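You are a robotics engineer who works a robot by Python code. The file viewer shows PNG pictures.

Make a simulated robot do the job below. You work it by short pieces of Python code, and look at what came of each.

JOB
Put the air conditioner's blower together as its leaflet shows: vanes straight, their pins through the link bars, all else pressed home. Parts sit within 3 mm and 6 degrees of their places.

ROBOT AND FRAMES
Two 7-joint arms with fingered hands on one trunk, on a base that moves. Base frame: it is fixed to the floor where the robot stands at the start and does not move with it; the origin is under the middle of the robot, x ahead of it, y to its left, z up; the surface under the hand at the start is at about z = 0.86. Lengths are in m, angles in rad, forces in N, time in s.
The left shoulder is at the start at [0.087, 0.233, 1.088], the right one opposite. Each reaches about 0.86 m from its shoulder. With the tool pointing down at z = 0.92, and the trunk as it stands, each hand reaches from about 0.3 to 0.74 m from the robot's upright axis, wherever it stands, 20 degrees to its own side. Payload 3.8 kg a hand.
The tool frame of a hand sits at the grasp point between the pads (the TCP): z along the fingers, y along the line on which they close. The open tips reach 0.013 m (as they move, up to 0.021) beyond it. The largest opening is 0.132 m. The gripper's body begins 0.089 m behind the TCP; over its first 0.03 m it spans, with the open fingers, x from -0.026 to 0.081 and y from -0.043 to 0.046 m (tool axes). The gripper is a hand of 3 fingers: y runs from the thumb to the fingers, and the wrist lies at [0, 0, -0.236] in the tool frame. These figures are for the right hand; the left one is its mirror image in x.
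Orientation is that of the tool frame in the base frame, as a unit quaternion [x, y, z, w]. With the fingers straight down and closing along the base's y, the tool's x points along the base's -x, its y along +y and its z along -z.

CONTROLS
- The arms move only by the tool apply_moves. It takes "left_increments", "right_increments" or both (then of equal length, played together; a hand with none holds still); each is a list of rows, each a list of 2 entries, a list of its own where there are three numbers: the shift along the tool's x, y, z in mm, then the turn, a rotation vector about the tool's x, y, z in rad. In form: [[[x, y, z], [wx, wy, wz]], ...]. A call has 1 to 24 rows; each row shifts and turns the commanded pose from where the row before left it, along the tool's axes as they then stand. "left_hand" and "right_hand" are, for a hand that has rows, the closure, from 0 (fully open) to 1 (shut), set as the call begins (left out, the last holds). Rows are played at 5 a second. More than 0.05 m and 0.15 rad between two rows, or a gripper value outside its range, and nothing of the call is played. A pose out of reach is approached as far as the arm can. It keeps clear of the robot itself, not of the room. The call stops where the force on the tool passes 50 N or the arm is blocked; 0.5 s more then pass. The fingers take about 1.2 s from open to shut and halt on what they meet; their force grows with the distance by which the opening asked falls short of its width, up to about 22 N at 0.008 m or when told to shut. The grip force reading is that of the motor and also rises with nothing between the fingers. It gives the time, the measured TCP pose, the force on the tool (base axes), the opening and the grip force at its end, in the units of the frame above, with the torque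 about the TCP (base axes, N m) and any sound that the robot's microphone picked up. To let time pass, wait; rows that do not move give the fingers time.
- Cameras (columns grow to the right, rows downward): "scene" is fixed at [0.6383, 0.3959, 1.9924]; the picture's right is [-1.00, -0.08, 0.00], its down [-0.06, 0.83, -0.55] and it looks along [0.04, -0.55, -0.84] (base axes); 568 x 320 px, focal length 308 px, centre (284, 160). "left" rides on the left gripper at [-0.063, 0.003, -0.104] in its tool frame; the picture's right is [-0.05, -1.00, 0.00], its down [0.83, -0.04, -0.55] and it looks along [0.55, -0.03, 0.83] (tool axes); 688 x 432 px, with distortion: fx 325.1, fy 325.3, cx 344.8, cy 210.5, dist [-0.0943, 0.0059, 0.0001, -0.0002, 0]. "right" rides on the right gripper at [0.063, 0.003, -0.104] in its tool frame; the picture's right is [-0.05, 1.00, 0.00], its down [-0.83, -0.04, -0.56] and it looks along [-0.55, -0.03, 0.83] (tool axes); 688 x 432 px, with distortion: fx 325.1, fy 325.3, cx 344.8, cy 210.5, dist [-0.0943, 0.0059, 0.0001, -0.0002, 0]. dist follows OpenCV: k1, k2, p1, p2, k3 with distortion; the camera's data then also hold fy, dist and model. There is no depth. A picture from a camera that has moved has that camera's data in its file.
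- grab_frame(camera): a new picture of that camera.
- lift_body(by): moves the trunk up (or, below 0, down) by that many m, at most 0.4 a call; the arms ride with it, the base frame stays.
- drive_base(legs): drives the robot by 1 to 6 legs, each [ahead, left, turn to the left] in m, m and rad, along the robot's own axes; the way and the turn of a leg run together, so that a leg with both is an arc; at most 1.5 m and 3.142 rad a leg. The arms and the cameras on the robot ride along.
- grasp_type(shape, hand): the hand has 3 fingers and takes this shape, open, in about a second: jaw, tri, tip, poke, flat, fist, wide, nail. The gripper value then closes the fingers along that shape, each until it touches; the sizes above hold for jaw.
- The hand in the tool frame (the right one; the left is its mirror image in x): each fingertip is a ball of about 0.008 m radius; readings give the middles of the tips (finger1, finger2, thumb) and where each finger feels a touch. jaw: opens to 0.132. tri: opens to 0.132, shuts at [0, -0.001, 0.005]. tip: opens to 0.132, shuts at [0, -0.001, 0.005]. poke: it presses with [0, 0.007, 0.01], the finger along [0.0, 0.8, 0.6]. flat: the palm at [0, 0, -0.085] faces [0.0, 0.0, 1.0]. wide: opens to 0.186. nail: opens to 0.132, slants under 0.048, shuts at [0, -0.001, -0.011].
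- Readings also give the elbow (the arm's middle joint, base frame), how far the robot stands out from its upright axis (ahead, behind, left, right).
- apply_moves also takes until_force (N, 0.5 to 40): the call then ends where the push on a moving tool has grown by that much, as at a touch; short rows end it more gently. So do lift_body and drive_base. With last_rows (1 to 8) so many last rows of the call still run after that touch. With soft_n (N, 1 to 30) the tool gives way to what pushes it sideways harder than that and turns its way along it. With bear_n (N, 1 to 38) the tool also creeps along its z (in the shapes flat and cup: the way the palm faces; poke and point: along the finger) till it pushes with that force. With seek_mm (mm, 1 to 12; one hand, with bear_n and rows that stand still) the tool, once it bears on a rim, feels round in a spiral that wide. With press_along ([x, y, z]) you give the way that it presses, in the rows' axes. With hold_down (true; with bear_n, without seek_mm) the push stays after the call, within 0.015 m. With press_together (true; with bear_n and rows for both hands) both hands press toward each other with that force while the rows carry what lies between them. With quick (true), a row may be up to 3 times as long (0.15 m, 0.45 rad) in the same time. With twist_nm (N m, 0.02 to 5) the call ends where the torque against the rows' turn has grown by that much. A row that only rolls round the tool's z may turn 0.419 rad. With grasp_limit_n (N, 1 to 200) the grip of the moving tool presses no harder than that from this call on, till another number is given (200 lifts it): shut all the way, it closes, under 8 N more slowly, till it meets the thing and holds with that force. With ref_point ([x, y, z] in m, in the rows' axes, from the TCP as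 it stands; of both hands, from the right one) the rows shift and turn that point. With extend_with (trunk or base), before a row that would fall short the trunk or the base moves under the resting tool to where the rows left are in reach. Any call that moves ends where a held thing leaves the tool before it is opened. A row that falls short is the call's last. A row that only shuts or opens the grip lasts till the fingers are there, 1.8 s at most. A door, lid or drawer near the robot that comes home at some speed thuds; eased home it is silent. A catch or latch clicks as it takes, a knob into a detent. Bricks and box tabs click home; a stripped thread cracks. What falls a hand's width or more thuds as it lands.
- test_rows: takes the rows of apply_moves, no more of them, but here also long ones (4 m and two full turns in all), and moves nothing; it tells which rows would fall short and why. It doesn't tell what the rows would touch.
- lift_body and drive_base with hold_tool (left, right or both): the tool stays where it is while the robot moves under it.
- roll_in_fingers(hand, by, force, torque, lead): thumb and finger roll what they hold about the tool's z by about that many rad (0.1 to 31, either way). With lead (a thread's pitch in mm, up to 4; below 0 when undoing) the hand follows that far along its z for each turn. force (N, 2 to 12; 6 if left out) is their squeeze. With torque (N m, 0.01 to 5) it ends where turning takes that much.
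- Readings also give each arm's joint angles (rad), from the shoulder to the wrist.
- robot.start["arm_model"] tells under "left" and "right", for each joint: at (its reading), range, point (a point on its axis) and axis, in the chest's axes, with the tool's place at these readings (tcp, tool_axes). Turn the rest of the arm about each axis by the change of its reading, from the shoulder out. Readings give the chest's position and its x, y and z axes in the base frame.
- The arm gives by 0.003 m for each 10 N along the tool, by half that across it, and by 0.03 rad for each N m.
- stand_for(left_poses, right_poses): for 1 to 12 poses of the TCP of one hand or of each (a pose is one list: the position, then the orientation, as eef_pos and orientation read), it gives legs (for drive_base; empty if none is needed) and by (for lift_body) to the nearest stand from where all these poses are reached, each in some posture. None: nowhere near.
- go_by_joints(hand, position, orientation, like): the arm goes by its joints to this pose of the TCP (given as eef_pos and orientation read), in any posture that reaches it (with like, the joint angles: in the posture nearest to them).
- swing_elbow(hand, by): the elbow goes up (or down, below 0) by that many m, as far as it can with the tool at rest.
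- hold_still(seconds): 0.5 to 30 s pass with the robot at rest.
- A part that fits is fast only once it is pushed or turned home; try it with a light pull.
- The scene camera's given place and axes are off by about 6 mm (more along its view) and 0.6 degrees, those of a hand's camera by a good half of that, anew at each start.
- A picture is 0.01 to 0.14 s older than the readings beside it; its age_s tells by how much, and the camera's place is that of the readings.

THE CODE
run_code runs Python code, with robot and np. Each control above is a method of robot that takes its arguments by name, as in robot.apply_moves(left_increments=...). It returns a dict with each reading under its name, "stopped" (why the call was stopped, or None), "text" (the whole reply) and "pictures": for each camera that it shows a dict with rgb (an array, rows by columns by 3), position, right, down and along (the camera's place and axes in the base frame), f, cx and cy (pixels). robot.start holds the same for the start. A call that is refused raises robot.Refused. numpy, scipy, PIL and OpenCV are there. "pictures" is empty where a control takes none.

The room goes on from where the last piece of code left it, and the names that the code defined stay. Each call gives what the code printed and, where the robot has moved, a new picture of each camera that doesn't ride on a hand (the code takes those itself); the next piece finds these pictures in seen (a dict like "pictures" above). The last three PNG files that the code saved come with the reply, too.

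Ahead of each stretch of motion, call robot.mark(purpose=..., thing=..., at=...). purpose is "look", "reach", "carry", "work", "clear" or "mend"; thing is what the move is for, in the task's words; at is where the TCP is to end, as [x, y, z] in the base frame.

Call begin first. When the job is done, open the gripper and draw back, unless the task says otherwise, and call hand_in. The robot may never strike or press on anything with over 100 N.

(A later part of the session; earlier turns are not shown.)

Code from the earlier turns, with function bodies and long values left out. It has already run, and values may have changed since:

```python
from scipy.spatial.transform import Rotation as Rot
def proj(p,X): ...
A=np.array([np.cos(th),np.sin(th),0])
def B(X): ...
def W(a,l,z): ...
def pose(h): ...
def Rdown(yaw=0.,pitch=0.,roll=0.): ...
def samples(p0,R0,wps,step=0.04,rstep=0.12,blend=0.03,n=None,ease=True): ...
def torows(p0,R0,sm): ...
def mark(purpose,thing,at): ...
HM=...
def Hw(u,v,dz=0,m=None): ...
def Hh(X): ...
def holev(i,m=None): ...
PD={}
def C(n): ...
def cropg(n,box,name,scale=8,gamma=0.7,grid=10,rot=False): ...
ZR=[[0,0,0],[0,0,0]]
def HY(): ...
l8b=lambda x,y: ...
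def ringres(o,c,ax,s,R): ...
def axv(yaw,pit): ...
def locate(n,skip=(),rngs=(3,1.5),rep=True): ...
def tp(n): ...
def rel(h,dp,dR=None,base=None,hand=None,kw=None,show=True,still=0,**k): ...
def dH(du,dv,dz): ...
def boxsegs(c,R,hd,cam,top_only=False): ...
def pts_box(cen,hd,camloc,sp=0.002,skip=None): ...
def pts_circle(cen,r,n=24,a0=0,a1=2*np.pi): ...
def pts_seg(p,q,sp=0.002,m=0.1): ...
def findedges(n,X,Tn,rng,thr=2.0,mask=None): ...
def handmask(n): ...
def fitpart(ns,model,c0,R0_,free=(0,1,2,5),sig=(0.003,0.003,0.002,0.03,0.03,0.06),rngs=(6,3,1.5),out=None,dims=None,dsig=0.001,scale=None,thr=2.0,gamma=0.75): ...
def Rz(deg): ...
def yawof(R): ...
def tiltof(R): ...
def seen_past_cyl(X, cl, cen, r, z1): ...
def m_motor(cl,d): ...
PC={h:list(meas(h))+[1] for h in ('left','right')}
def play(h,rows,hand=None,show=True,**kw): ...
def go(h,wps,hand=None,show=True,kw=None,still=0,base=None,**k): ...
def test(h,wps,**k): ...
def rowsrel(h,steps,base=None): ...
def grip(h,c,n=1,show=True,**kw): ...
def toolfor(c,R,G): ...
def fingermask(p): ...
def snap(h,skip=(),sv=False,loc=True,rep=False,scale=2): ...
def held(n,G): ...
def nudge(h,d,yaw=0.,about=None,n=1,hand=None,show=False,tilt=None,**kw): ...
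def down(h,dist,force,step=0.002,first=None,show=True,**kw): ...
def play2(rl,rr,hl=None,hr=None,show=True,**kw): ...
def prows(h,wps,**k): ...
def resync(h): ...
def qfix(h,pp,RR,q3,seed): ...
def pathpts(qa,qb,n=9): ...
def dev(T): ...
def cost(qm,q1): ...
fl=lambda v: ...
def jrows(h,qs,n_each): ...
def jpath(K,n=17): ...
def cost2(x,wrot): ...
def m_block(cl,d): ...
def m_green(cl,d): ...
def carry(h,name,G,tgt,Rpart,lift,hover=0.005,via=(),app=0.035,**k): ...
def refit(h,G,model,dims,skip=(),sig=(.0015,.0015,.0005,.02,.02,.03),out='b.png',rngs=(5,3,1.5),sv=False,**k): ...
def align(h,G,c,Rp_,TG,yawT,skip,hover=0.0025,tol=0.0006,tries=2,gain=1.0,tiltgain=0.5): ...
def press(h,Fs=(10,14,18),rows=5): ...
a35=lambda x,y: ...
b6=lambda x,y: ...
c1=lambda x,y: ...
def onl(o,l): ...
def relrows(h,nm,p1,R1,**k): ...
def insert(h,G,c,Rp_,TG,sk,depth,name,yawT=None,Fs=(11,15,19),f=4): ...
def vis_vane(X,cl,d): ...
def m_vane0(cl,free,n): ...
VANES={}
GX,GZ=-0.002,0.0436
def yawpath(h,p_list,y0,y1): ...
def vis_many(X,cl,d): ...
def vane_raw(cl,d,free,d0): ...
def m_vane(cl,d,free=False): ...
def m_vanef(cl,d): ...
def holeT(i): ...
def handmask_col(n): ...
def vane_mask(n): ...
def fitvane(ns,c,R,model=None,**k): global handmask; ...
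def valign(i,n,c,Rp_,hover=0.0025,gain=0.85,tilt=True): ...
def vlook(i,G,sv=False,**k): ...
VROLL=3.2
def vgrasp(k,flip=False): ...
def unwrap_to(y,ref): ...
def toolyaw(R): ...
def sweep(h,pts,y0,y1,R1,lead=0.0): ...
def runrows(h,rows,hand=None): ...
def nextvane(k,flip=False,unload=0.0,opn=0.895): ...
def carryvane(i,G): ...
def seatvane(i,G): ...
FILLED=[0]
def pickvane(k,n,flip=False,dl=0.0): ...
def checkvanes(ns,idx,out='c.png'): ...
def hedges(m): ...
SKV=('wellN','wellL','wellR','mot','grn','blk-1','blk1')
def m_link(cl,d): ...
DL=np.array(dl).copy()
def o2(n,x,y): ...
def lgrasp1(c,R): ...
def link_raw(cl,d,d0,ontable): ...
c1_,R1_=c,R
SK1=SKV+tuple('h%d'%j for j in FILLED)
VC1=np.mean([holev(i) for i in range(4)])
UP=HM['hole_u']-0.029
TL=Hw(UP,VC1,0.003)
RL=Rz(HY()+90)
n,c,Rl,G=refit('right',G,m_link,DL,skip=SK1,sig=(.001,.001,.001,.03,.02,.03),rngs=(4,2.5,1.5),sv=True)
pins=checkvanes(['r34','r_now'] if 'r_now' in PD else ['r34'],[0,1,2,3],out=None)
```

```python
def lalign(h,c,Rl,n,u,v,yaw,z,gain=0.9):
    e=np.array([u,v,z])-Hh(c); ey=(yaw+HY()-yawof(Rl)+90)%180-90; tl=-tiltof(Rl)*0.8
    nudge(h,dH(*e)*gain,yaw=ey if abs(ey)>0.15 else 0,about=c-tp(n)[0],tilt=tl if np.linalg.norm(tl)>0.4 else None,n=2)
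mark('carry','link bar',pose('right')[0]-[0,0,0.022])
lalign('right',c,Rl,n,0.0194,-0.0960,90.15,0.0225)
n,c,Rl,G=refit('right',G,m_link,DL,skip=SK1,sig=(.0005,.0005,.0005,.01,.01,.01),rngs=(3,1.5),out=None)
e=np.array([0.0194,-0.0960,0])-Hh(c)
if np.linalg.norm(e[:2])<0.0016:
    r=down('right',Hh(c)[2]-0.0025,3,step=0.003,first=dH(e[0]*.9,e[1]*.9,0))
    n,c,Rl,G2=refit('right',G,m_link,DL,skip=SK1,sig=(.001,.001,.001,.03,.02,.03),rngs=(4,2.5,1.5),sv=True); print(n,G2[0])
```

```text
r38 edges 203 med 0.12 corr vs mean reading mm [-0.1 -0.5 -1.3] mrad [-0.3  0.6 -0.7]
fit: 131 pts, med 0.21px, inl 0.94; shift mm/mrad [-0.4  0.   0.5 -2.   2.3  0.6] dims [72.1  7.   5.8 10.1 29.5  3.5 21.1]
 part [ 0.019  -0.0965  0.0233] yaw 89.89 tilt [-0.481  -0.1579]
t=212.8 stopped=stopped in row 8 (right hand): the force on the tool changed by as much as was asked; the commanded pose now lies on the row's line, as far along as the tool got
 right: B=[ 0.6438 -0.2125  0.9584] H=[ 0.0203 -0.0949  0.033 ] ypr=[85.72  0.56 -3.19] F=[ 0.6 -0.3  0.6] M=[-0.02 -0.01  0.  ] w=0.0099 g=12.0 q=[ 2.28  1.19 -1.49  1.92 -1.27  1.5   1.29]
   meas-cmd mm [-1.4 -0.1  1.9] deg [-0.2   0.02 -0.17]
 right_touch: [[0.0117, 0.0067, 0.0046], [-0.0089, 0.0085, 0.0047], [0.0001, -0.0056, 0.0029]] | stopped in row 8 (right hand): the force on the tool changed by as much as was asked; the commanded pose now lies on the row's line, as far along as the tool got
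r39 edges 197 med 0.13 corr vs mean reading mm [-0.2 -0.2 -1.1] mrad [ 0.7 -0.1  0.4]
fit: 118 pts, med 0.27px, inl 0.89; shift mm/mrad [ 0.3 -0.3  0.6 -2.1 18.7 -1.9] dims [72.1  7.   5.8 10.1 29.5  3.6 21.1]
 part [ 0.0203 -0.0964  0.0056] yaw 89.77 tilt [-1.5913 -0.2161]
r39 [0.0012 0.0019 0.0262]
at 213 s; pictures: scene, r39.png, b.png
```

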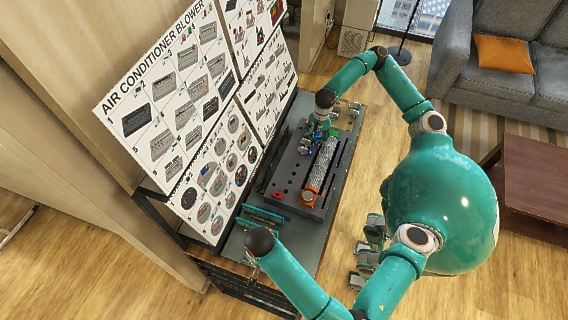

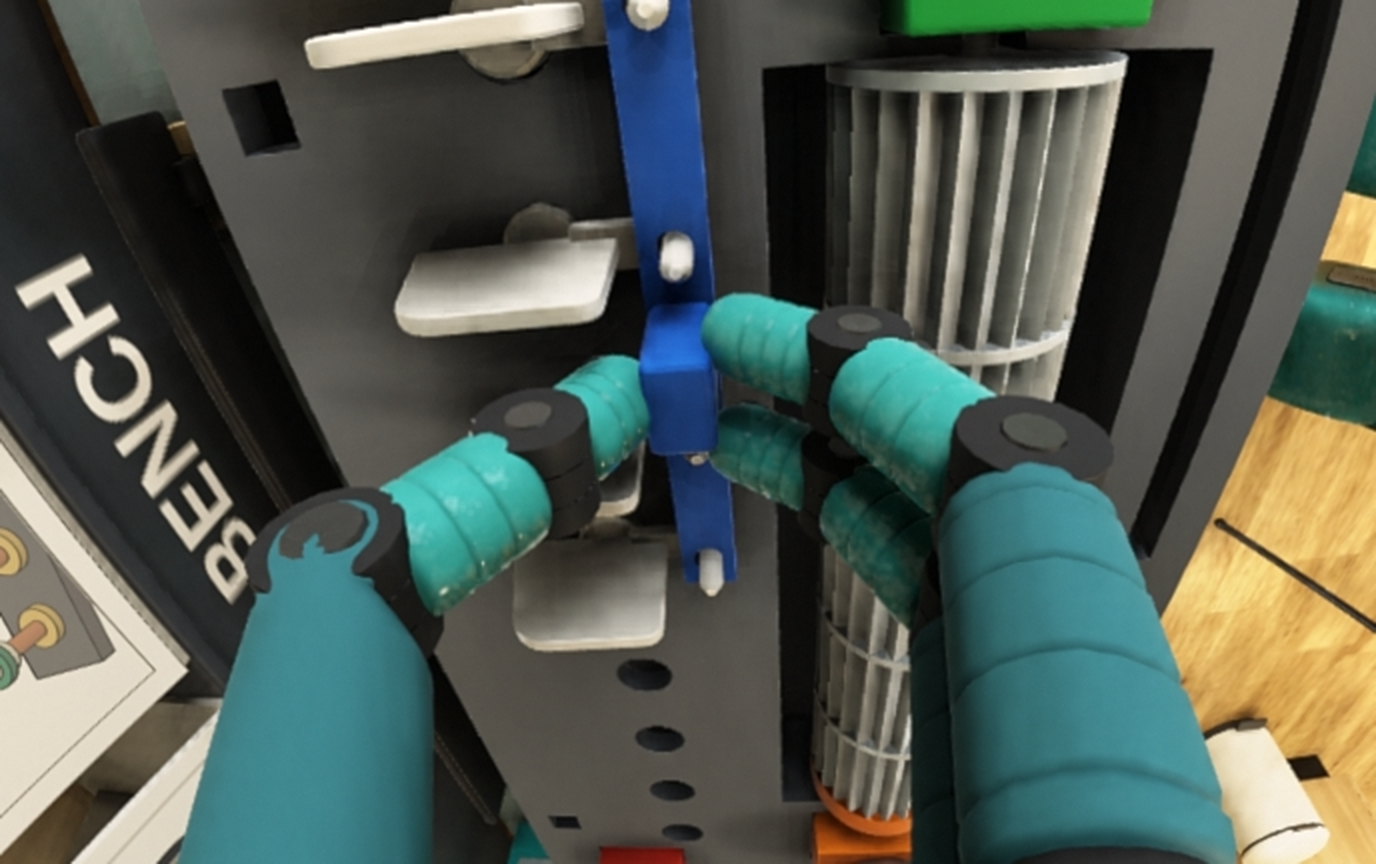

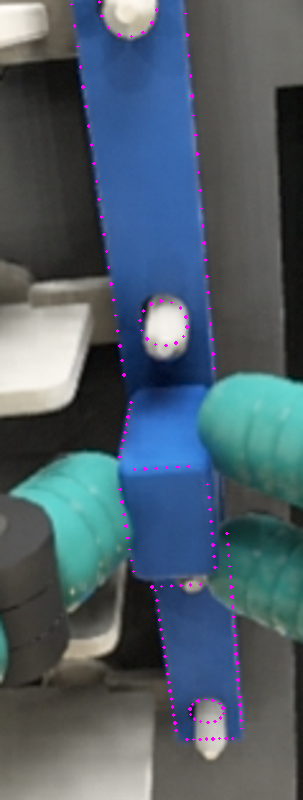

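```python
mark('work','link bar',pose('right')[0]-[0,0,0.002])
press('right',(6,),rows=4)
n,c,Rl,G2=refit('right',G2,m_link,DL,skip=SK1,sig=(.001,.001,.001,.03,.02,.03),rngs=(4,2.5,1.5),sv=True); print(n,G2[0])
res=checkvanes([n],[0,1,3],out=None)
```

```text
press 6 [-1.4187 -0.4972  6.4   ] [0.0193 0.0053 0.01  ] None [ 0.0204 -0.0939  0.0328] [[0.0117, 0.0075, 0.0047], [-0.0099, 0.0081, 0.0048], [-0.0002, -0.0059, 0.0034]]
r40 edges 190 med 0.1 corr vs mean reading mm [ 0.2 -0.5 -1.2] mrad [-0.1  0.6 -0.9]
fit: 125 pts, med 0.23px, inl 0.90; shift mm/mrad [-0.   0.   1.2 -9.4 10.6 -1.4] dims [72.1  7.   5.8 10.1 29.5  3.6 21.1]
 part [ 0.0205 -0.096   0.0061] yaw 89.71 tilt [-2.1897 -0.8393]
r40 [0.0011 0.0018 0.0249]
fit: 60 pts, med 0.12px, inl 0.95; shift mm/mrad [ -0.3  -0.2   1.2 -13.2] dims [  2.1  16.3 -27.5  46.   11.8  33.5   5.1  14.   29.    2.8   8.9  10.5]
  vane 0 off [  0.3   0.2 -10. ] yaw -0.8 pin [ 0.0192 -0.1586  0.004 ] dv mm 0.6
fit: 81 pts, med 0.26px, inl 0.75; shift mm/mrad [-0.  -0.5  0.8  8. ] dims [  2.1  16.3 -27.5  46.   11.8  33.5   5.1  14.   29.    2.8   8.9  10.5]
  vane 1 off [  0.    0.5 -10.4] yaw 0.5 pin [ 0.019  -0.1168  0.0036] dv mm 0.3
fit: 87 pts, med 0.30px, inl 0.82; shift mm/mrad [ 0.5 -0.7  1.5 30.7] dims [  2.1  16.3 -27.5  46.   11.8  33.5   5.1  14.   29.    2.8   8.9  10.5]
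  vane 3 off [-0.5  0.7 -9.7] yaw 1.8 pin [ 0.0184 -0.0332  0.0043] dv mm -0.2
at 214 s; pictures: scene, r40.png, b.png
```

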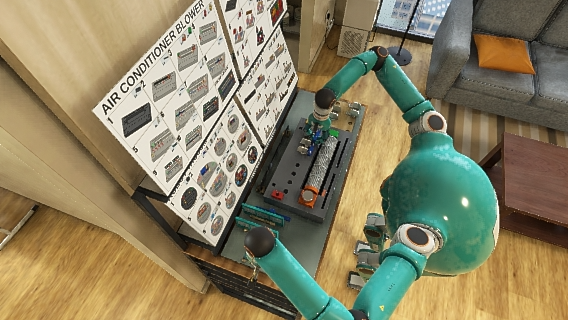

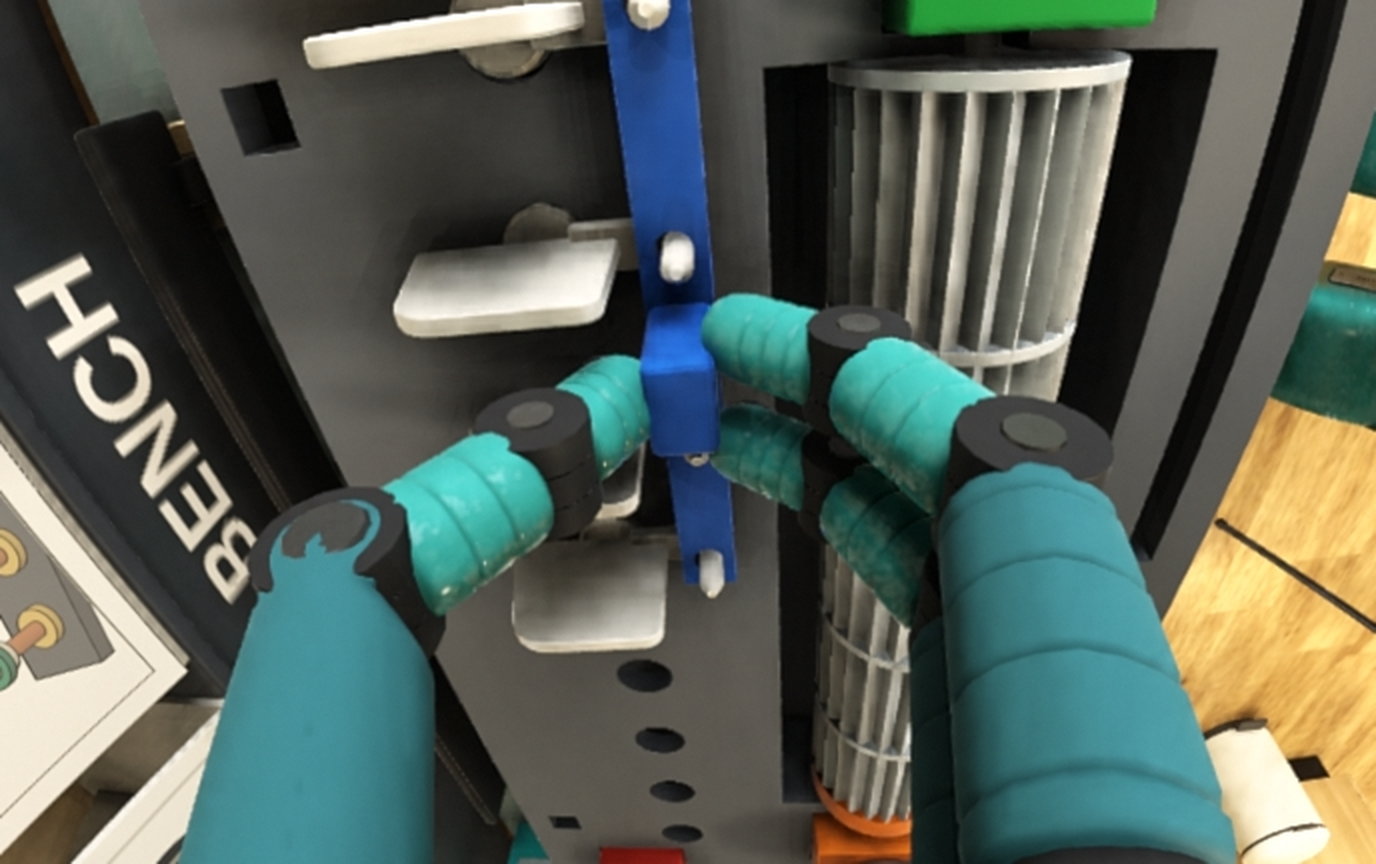

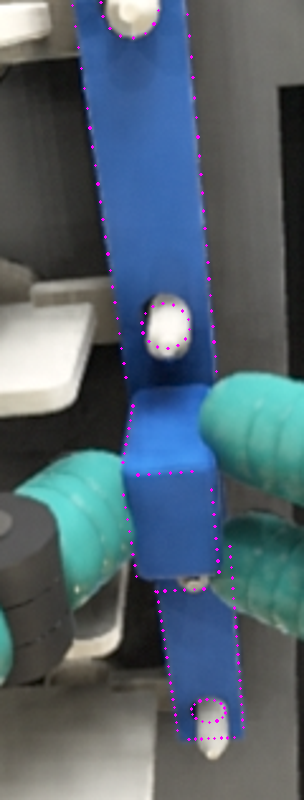

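```python
print(VANES.keys(),GX,GZ,VROLL)
for k in VANES: print(k,B(VANES[k][0]),round(yawof(VANES[k][1]),1))
```

```text
dict_keys(['f0', 'n0', 'f1', 'n1', 'f2', 'n2', 'f3', 'n3']) -0.002 0.0436 3.2
f0 [ 0.612  -0.3613  0.8714] 179.6
n0 [ 0.5266 -0.3605  0.8714] -0.6
f1 [ 0.6113 -0.411   0.8714] -0.5
n1 [ 0.5271 -0.4108  0.8714] 179.7
f2 [ 0.6113 -0.461   0.8714] -0.5
n2 [ 0.5262 -0.4603  0.8714] -0.3
f3 [ 0.6116 -0.5108  0.8714] 179.6
n3 [ 0.5259 -0.5105  0.8714] -0.6
at 214 s; pictures: none, as the robot has not moved
```

```python
def testseq(h,poses):
    p0,R0=PC[h][:2]; sm=[]; p,R=p0,R0
    for q,Rq in poses:
        sm+=samples(p,R,[(q,Rq)],n=max(1,int(np.ceil((Rq*R.inv()).magnitude()/0.9))),ease=False,blend=0); p,R=q,Rq
    rows=torows(p0,R0,sm); r=robot.test_rows(**{h+'_increments':rows}); print(len(rows),r['text'][:600])
def placepose(i,yaw): return holeT(i)+[0,0,0.032],Rdown(yaw,0,VROLL)
mid=(W(0.62,-0.25,1.0),Rdown(90))
for i,yaw,k,flip in [(4,-2,'f1',True),(5,178,'f2',False),(6,-2,'n2',True),(7,178,'n3',False),(7,-2,'n3',True)]:
    print(i,yaw,k); testseq('right',[mid,vgrasp(k,flip),mid,placepose(i,yaw)])
```

```text
4 -2 f1
7 every row is in reach
right fingertips at the last pose, as now bent (base frame): [[0.622, -0.249, 0.95], [0.645, -0.256, 0.95], [0.626, -0.276, 0.951]]
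5 178 f2
7 every row is in reach
right fingertips at the last pose, as now bent (base frame): [[0.65, -0.241, 0.95], [0.627, -0.234, 0.95], [0.646, -0.213, 0.951]]
6 -2 n2
7 every row is in reach
right fingertips at the last pose, as now bent (base frame): [[0.647, -0.168, 0.95], [0.67, -0.176, 0.95], [0.651, -0.196, 0.951]]
7 178 n3
7 every row is in reach
right fingertips at the last pose, as now bent (base frame): [[0.675, -0.161, 0.95], [0.652, -0.154, 0.95], [0.671, -0.133, 0.951]]
7 -2 n3
7 every row is in reach
right fingertips at the last pose, as now bent (base frame): [[0.66, -0.128, 0.95], [0.683, -0.135, 0.95], [0.664, -0.156, 0.951]]
at 214 s; pictures: scene
```

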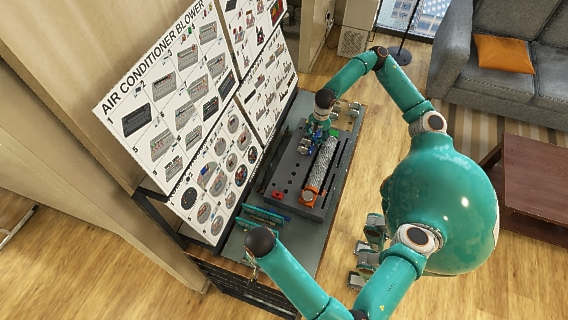

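```python
def nextvane(k,flip=False,unload=0.0,opn=0.895,thing='vane',rise=0.03):
    mark('clear',thing,pose('right')[0]+[0,0,rise])
    play('right',rowsrel('right',[np.array([0,0,unload])])+[ZR],opn,show=False)
    if unload: resync('right')
    pg,Rg=vgrasp(k,flip); p0,R0=PC['right'][:2]; y0=unwrap_to(toolyaw(R0),90); y1=unwrap_to(toolyaw(Rg),90)
    wr=sweep('right',[p0+[0,0,rise],pg+[0,0,0.07],pg+[0,0,0.03]],y0,y1,Rg,lead=0.015)
    if not test('right',wr,n=20): return None
    mark('reach','vane',pg)
    if runrows('right',prows('right',wr,blend=0.012,step=0.035,rstep=0.135)) is None: return None
    n=snap('right',skip=SKV+tuple('h%d'%j for j in FILLED))
    c,R,_=fitvane([n],*VANES[k],model=m_vane,free=(0,1,5),sig=(.001,.0015,.001,.01,.01,.02),rngs=(4,2,1.5),out=None); print(' in rack',B(c),round(yawof(R),1))
    if np.linalg.norm(c-VANES[k][0])<0.003: VANES[k]=(c,VANES[k][1])
    return n
n=nextvane('f1',True,unload=0.003,opn=0.84,thing='link bar',rise=0.036)
if n:
    G=pickvane('f1',n,True)
```

```text
20 rows: every row is in reach
t=218.4 stopped=None
 right: B=[ 0.6098 -0.4133  0.9461] H=[-0.0064 -0.2968  0.0207] ypr=[179.41  -0.22   3.21] F=[-0.1  0.6  0.2] M=[ 0.   -0.01 -0.04] w=0.0203 g=0.1 q=[ 2.02  1.69 -1.32  2.02 -1.32  1.63 -0.76]
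   meas-cmd mm [ 0.5 -2.3  1.1] deg [-0.01 -0.22 -0.14]
fit: 114 pts, med 0.24px, inl 0.89; shift mm/mrad [ 1.1 -0.8 -0.5] dims [  2.1  16.3 -27.5  46.   11.8  33.5   5.1  14.   29.    2.8   8.9  10.5]
 in rack [ 0.6124 -0.4118  0.8714] -0.5
 grasp err [ 3.9  1.7 -0.2] [0.0, 0.4, -0.4] None
 w 0.0005 13.6 [[0.0123, 0.002, 0.0051], [-0.0112, 0.0009, 0.0047], [-0.0002, -0.0013, 0.0039]]
fit: 100 pts, med 0.36px, inl 0.92; shift mm/mrad [-0.5  1.3 26.5 -8.4] dims [  2.1  16.3 -27.5  46.   11.8  33.5   5.1  14.   29.    2.8   8.9  10.5]
 G [ 0.0018 -0.0038  0.0442] tilt [ 1.5199 -0.0183] yaw -0.9
at 221 s; pictures: scene, a.png
```

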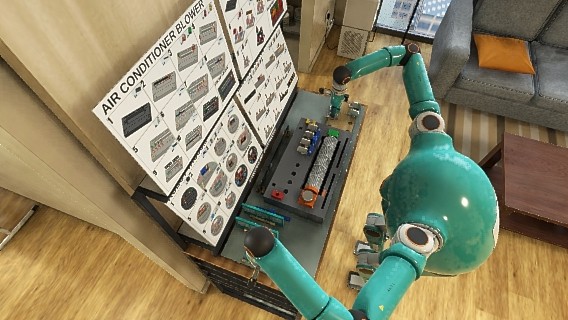

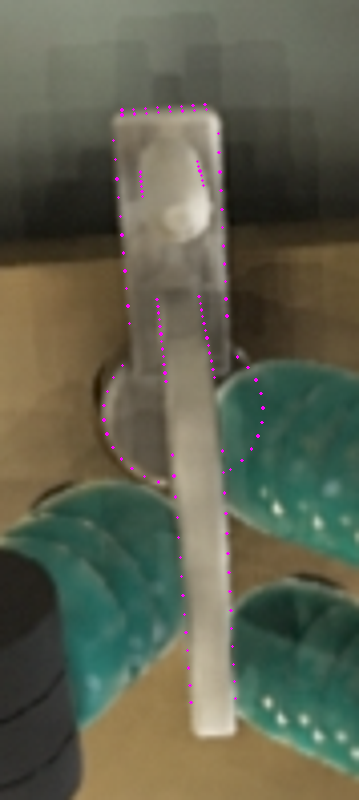

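```python
if G is not None and carryvane(4,G) is not None:
    ok,n,c,Rp_,G=seatvane(4,G); print(ok,n,FILLED)
```

```text
22 rows: every row is in reach
t=228.1 stopped=None
 right: B=[ 0.6793 -0.0846  0.9739] H=[0.0512 0.0341 0.0485] ypr=[-1.54  0.1   4.77] F=[ 0.   0.3 -0.5] M=[0.   0.03 0.  ] w=0.0011 g=13.7 q=[ 2.45  0.82 -1.66  1.53 -1.07  1.38  2.76]
   meas-cmd mm [ 1.5  0.8 -1.1] deg [-0.02 -0.16 -0.22]
 right_touch: [[0.0125, 0.0015, 0.0038], [-0.011, 0.0011, 0.0032], [0.0002, -0.0024, 0.0036]]
fit: 110 pts, med 0.38px, inl 0.90; shift mm/mrad [ -0.2   0.4   0.3   8.3   3.5 -10.4] dims [  2.1  16.3 -27.5  46.   11.8  33.5   5.1  14.   29.    2.8   8.9  10.5]
 vane off [0.9 0.2 3.7] yaw -0.84 tilt [-0.5 -0.3]
 F [ 1.3434 -0.3539  2.1   ] False
fit: 99 pts, med 0.26px, inl 0.97; shift mm/mrad [ -0.5  -0.6   0.2 -13.6   0.3  -7.3] dims [  2.1  16.3 -27.5  46.   11.8  33.5   5.1  14.   29.    2.8   8.9  10.5]
 vane off [  0.2   0.3 -11.9] yaw -1.25 tilt [ 0.4 -0.5]
True r44 [0, 1, 2, 3, 4]
at 230 s; pictures: scene, r44.png, b.png
```

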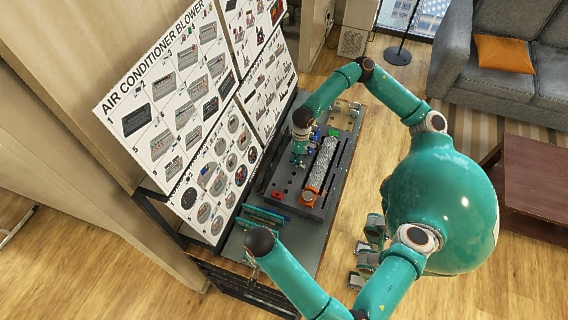

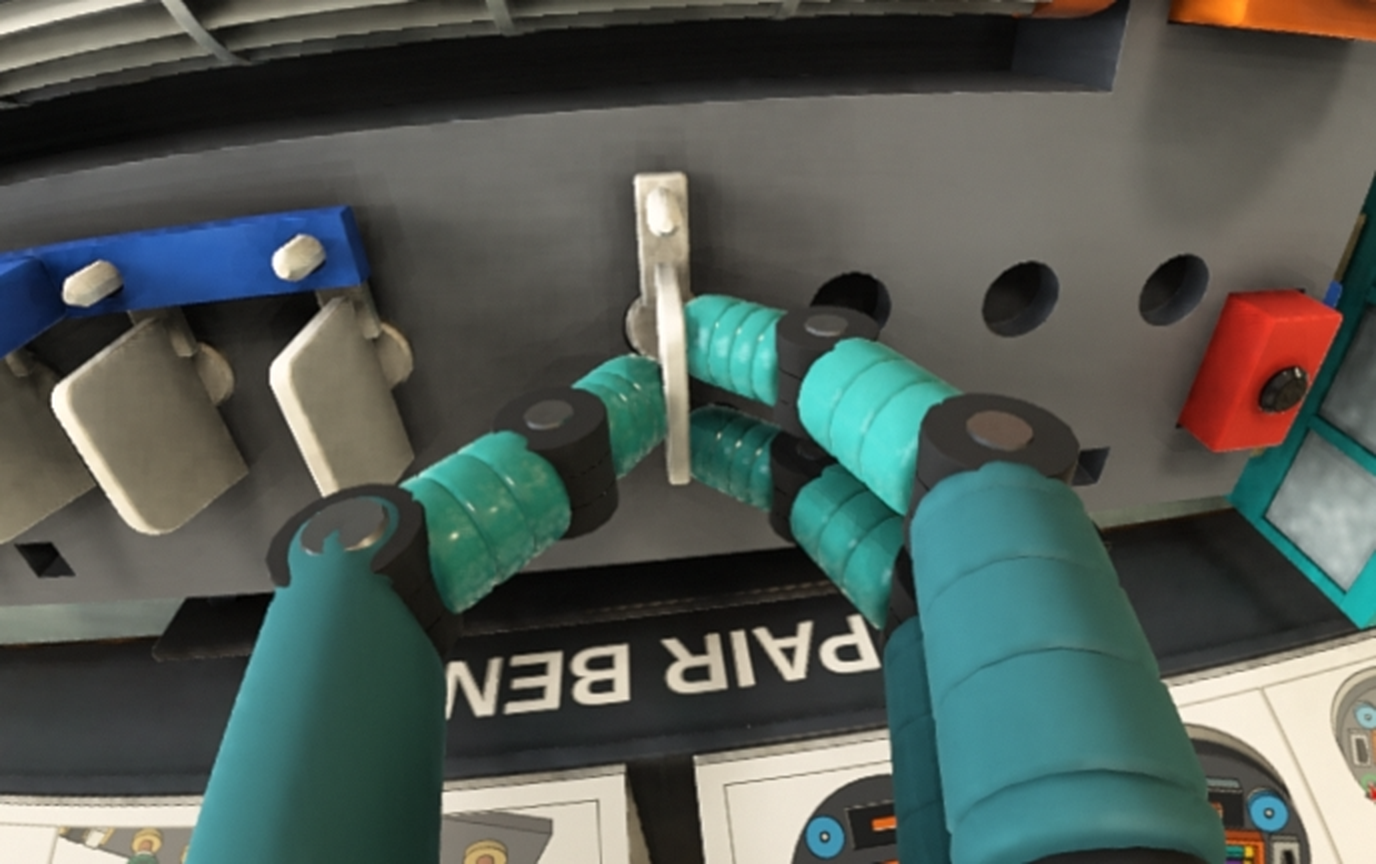

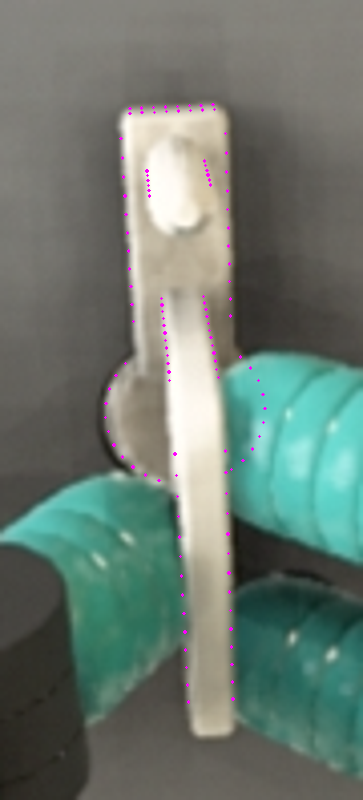

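```python
def cycle(k,flip,i,unload=0.001):
    n=nextvane(k,flip,unload=unload,rise=0.032)
    if not n: return None
    G=pickvane(k,n,flip)
    if G is None: return None
    if carryvane(i,G) is None: return None
    return seatvane(i,G)
out=cycle('f2',False,5); print(out and out[:2],FILLED)
```

```text
20 rows: every row is in reach
t=234.3 stopped=None
 right: B=[ 0.6081 -0.4606  0.9466] H=[-0.0064 -0.3442  0.0212] ypr=[-0.59 -0.3   2.97] F=[0.1 0.4 0. ] M=[0.03 0.01 0.  ] w=0.0138 g=0.0 q=[ 2.32  1.82 -1.74  1.92 -1.23  1.53  2.13]
   meas-cmd mm [-1.2  0.3  1.6] deg [-0.23  0.31 -0.14]
fit: 116 pts, med 0.18px, inl 0.90; shift mm/mrad [-0.3  0.9 -3.4] dims [  2.1  16.3 -27.5  46.   11.8  33.5   5.1  14.   29.    2.8   8.9  10.5]
 in rack [ 0.611  -0.4601  0.8714] -0.6
 grasp err [ 1.   0.5 -1.8] [-0.1, -0.1, 0.5] None
 w 0.0 13.7 [[0.0113, 0.001, 0.005], [-0.0119, 0.0025, 0.0053], [0.0008, -0.0017, 0.0035]]
fit: 64 pts, med 0.25px, inl 0.94; shift mm/mrad [ 0.7 -1.  -4.7 20.8] dims [  2.1  16.3 -27.5  46.   11.8  33.5   5.1  14.   29.    2.8   8.9  10.5]
 G [-0.0021 -0.0028  0.0441] tilt [-0.2677 -0.0007] yaw 0.7
22 rows: every row is in reach
t=244.0 stopped=None
 right: B=[ 0.6796 -0.0446  0.9771] H=[0.05   0.0742 0.0517] ypr=[176.52  -0.77   3.24] F=[-0.8  0.8  0.2] M=[-0.04 -0.    0.  ] w=0.0 g=13.8 q=[ 2.34  0.6  -1.43  1.34 -1.26  1.66 -0.26]
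   meas-cmd mm [ 1.1 -0.4  2.5] deg [-0.02 -0.56 -0.06]
 right_touch: [[0.0111, 0.0007, 0.0054], [-0.0124, 0.0023, 0.0051], [0.0005, -0.0024, 0.0049]]
fit: 74 pts, med 0.18px, inl 0.91; shift mm/mrad [  0.1  -0.3   0.2 -15.2  -5.   -1.4] dims [  2.1  16.3 -27.5  46.   11.8  33.5   5.1  14.   29.    2.8   8.9  10.5]
 vane off [ 1.2 -2.2  6.6] yaw -0.1 tilt [ 0.9 -0.3]
fit: 76 pts, med 0.19px, inl 0.89; shift mm/mrad [ 0.1  0.   0.1  1.  -5.3  0.3] dims [  2.1  16.3 -27.5  46.   11.8  33.5   5.1  14.   29.    2.8   8.9  10.5]
 vane off [-1.   0.   2.6] yaw -0.02 tilt [0.1 0.4]
 F [-0.6422  0.4446 -0.8   ] True
fit: 64 pts, med 0.15px, inl 0.95; shift mm/mrad [ 0.1  0.7  0.1 18.1 -1.2 -7.5] dims [  2.1  16.3 -27.5  46.   11.8  33.5   5.1  14.   29.    2.8   8.9  10.5]
 vane off [-0.5  0.6 -4.1] yaw -0.49 tilt [-0.9  0.6]
(np.False_, 'r49') [0, 1, 2, 3, 4]
at 246 s; pictures: scene, a.png, r49.png, b.png
```

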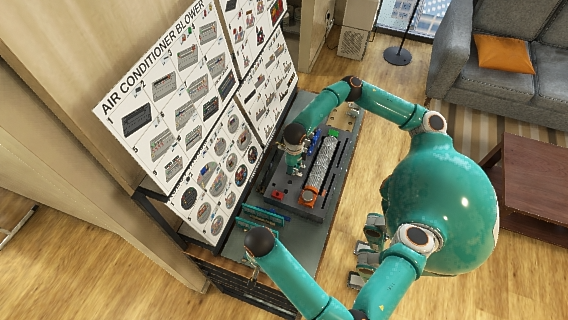

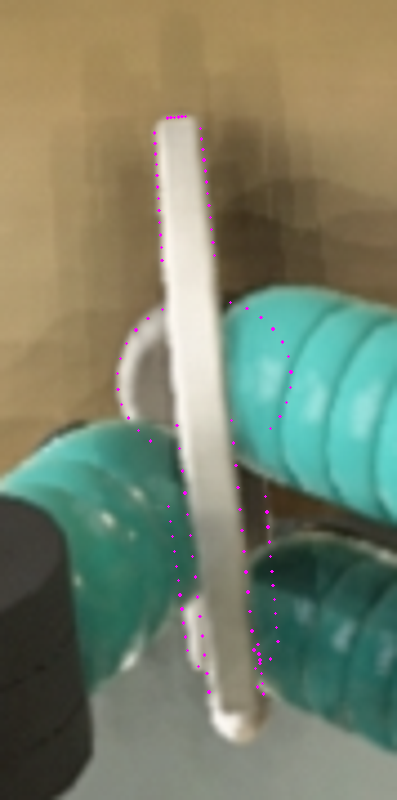

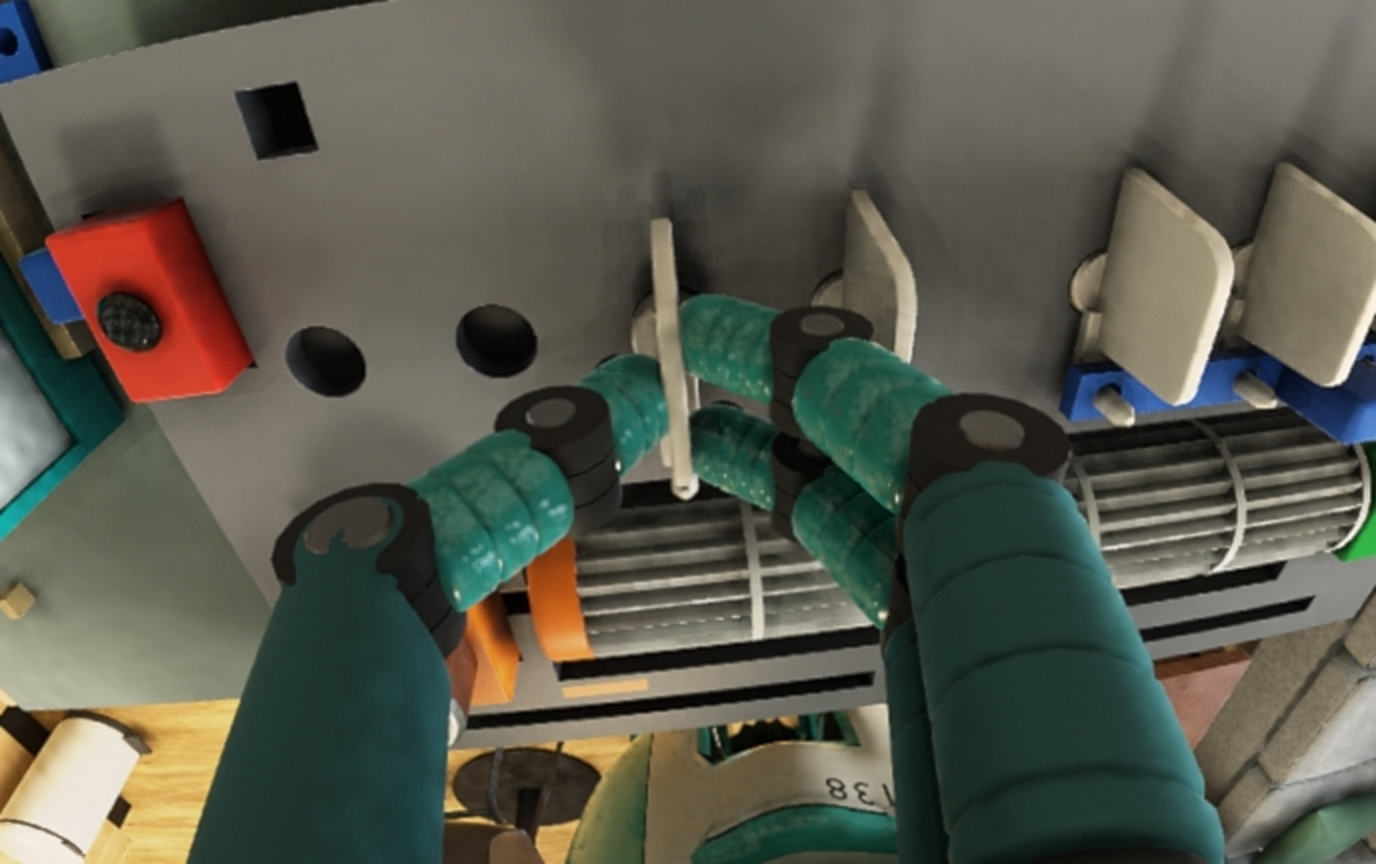

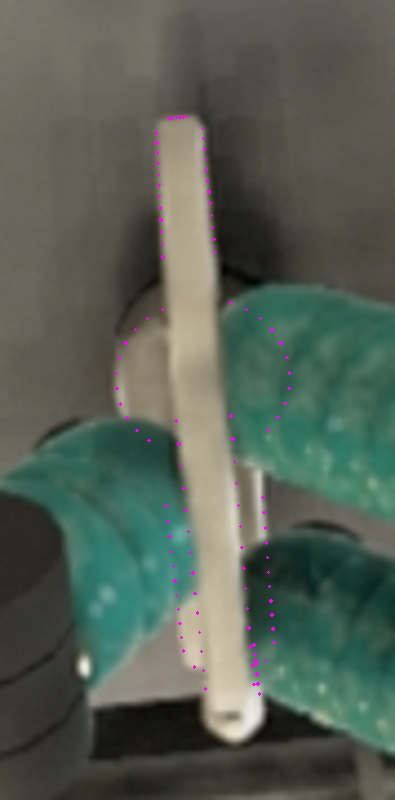

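```python
def finishvane(i,G,c,f=3.5):
    e=Hh(holeT(i))-Hh(c)
    r=down('right',Hh(c)[2]+0.0125,f,step=0.003,first=dH(e[0]*.7,e[1]*.7,0),show=False); print(' F',B(np.array(r['right_ft_force'])),bool(r['stopped']))
    n,c,Rp_,G2=vlook(i,G,sv=True,model=m_vane)
    ok=Hh(c)[2]<-0.0095
    if ok: FILLED.append(i)
    return ok,n,c,Rp_,G
ok,n,c,Rp_,G=out
out=finishvane(5,G,c); print(out[:2],FILLED)
```

```text
F [-0.0964 -0.0267  2.2   ] False
fit: 65 pts, med 0.16px, inl 0.83; shift mm/mrad [ 0.3 -0.   0.  -2.  -1.6 -5.1] dims [  2.1  16.3 -27.5  46.   11.8  33.5   5.1  14.   29.    2.8   8.9  10.5]
 vane off [  0.4   0.1 -10.9] yaw -0.35 tilt [0.3 0.5]
(np.True_, 'r50') [0, 1, 2, 3, 4, 5]
at 248 s; pictures: scene, r50.png, b.png
```

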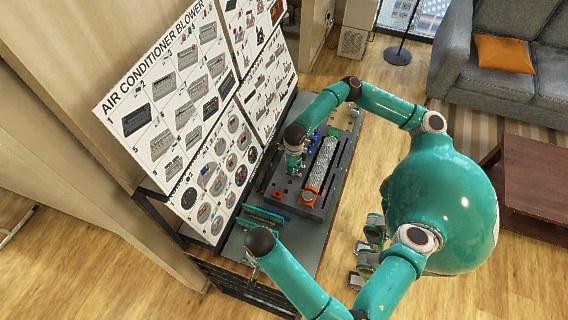

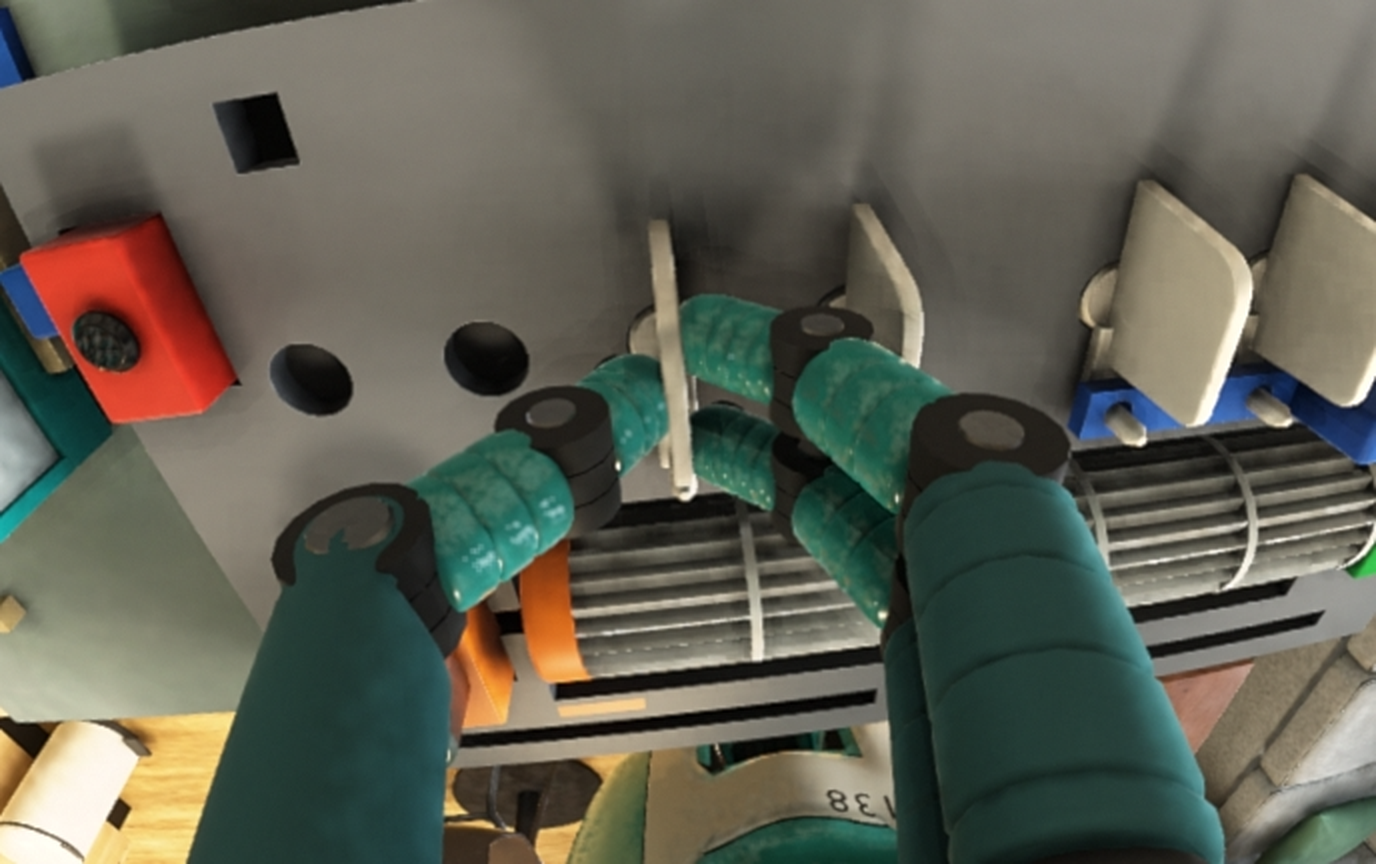

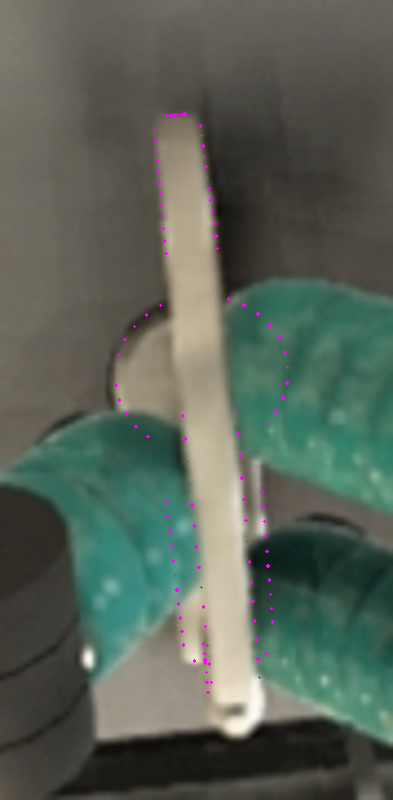

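```python
out=cycle('n2',True,6); print(out and out[:2],FILLED)
```

```text
20 rows: every row is in reach
t=252.4 stopped=None
 right: B=[ 0.5238 -0.4602  0.9433] H=[-0.0907 -0.3467  0.0179] ypr=[179.86  -0.21   3.21] F=[ 0.5 -0.8  0.1] M=[ 0.01  0.02 -0.02] w=0.0135 g=0.0 q=[ 2.03  2.02 -1.36  2.26 -1.27  1.6  -0.86]
   meas-cmd mm [-0.4  0.2 -1.7] deg [-0.01 -0.21  0.11]
fit: 122 pts, med 0.24px, inl 0.95; shift mm/mrad [-1.   0.7  4. ] dims [  2.1  16.3 -27.5  46.   11.8  33.5   5.1  14.   29.    2.8   8.9  10.5]
 in rack [ 0.5252 -0.4597  0.8714] -0.0
 grasp err [-0.9 -0.1  1.6] [-0.4, 0.7, -0.5] None
 w 0.0 14.2 [[0.0125, 0.0032, 0.0043], [-0.011, 0.0017, 0.0057], [0.0004, -0.0017, 0.0044]]
fit: 87 pts, med 0.39px, inl 0.75; shift mm/mrad [  0.3  -0.8  -1.2 -23.2] dims [  2.1  16.3 -27.5  46.   11.8  33.5   5.1  14.   29.    2.8   8.9  10.5]
 G [ 0.0017 -0.0014  0.0435] tilt [-0.0713  0.0011] yaw -1.6
22 rows: every row is in reach
t=262.6 stopped=None
 right: B=[ 0.6806 -0.0026  0.9735] H=[0.0495 0.1162 0.0481] ypr=[-0.83 -0.42  2.95] F=[ 0.1 -0.7  0.4] M=[ 0.01  0.01 -0.01] w=0.0 g=14.1 q=[ 2.47  0.55 -1.66  1.27 -1.03  1.43  2.76]
   meas-cmd mm [-0.3  0.5 -0.6] deg [-0.3   0.11 -0.08]
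 right_touch: [[0.012, 0.003, 0.0041], [-0.0114, 0.0021, 0.0049], [-0.0002, -0.0024, 0.0045]]
fit: 104 pts, med 0.25px, inl 0.77; shift mm/mrad [  0.6   1.3   0.4  19.5   2.3 -37.5] dims [  2.1  16.3 -27.5  46.   11.8  33.5   5.1  14.   29.    2.8   8.9  10.5]
 vane off [-0.9 -1.8  4.3] yaw -2.29 tilt [-1.4 -0. ]
fit: 112 pts, med 0.25px, inl 0.88; shift mm/mrad [ 0.   0.   0.2 -4.2  2.4 -7.6] dims [  2.1  16.3 -27.5  46.   11.8  33.5   5.1  14.   29.    2.8   8.9  10.5]
 vane off [-0.8  1.2  3.7] yaw -0.16 tilt [ 0.4 -0.2]
fit: 108 pts, med 0.27px, inl 0.87; shift mm/mrad [ 0.  -0.   0.2 -0.   1.   0. ] dims [  2.1  16.3 -27.5  46.   11.8  33.5   5.1  14.   29.    2.8   8.9  10.5]
 vane off [-0.6 -1.4  2.1] yaw -0.16 tilt [ 0.4 -0.2]
 F [0.7976 0.1174 0.7   ] True
fit: 103 pts, med 0.33px, inl 0.91; shift mm/mrad [ 0.1 -0.   0.1 -0.2 -3.2 -2.6] dims [  2.1  16.3 -27.5  46.   11.8  33.5   5.1  14.   29.    2.8   8.9  10.5]
 vane off [  0.   -0.5 -10.6] yaw -0.29 tilt [ 0.3 -0.1]
(np.True_, 'r56') [0, 1, 2, 3, 4, 5, 6]
at 266 s; pictures: scene, a.png, r56.png, b.png
```

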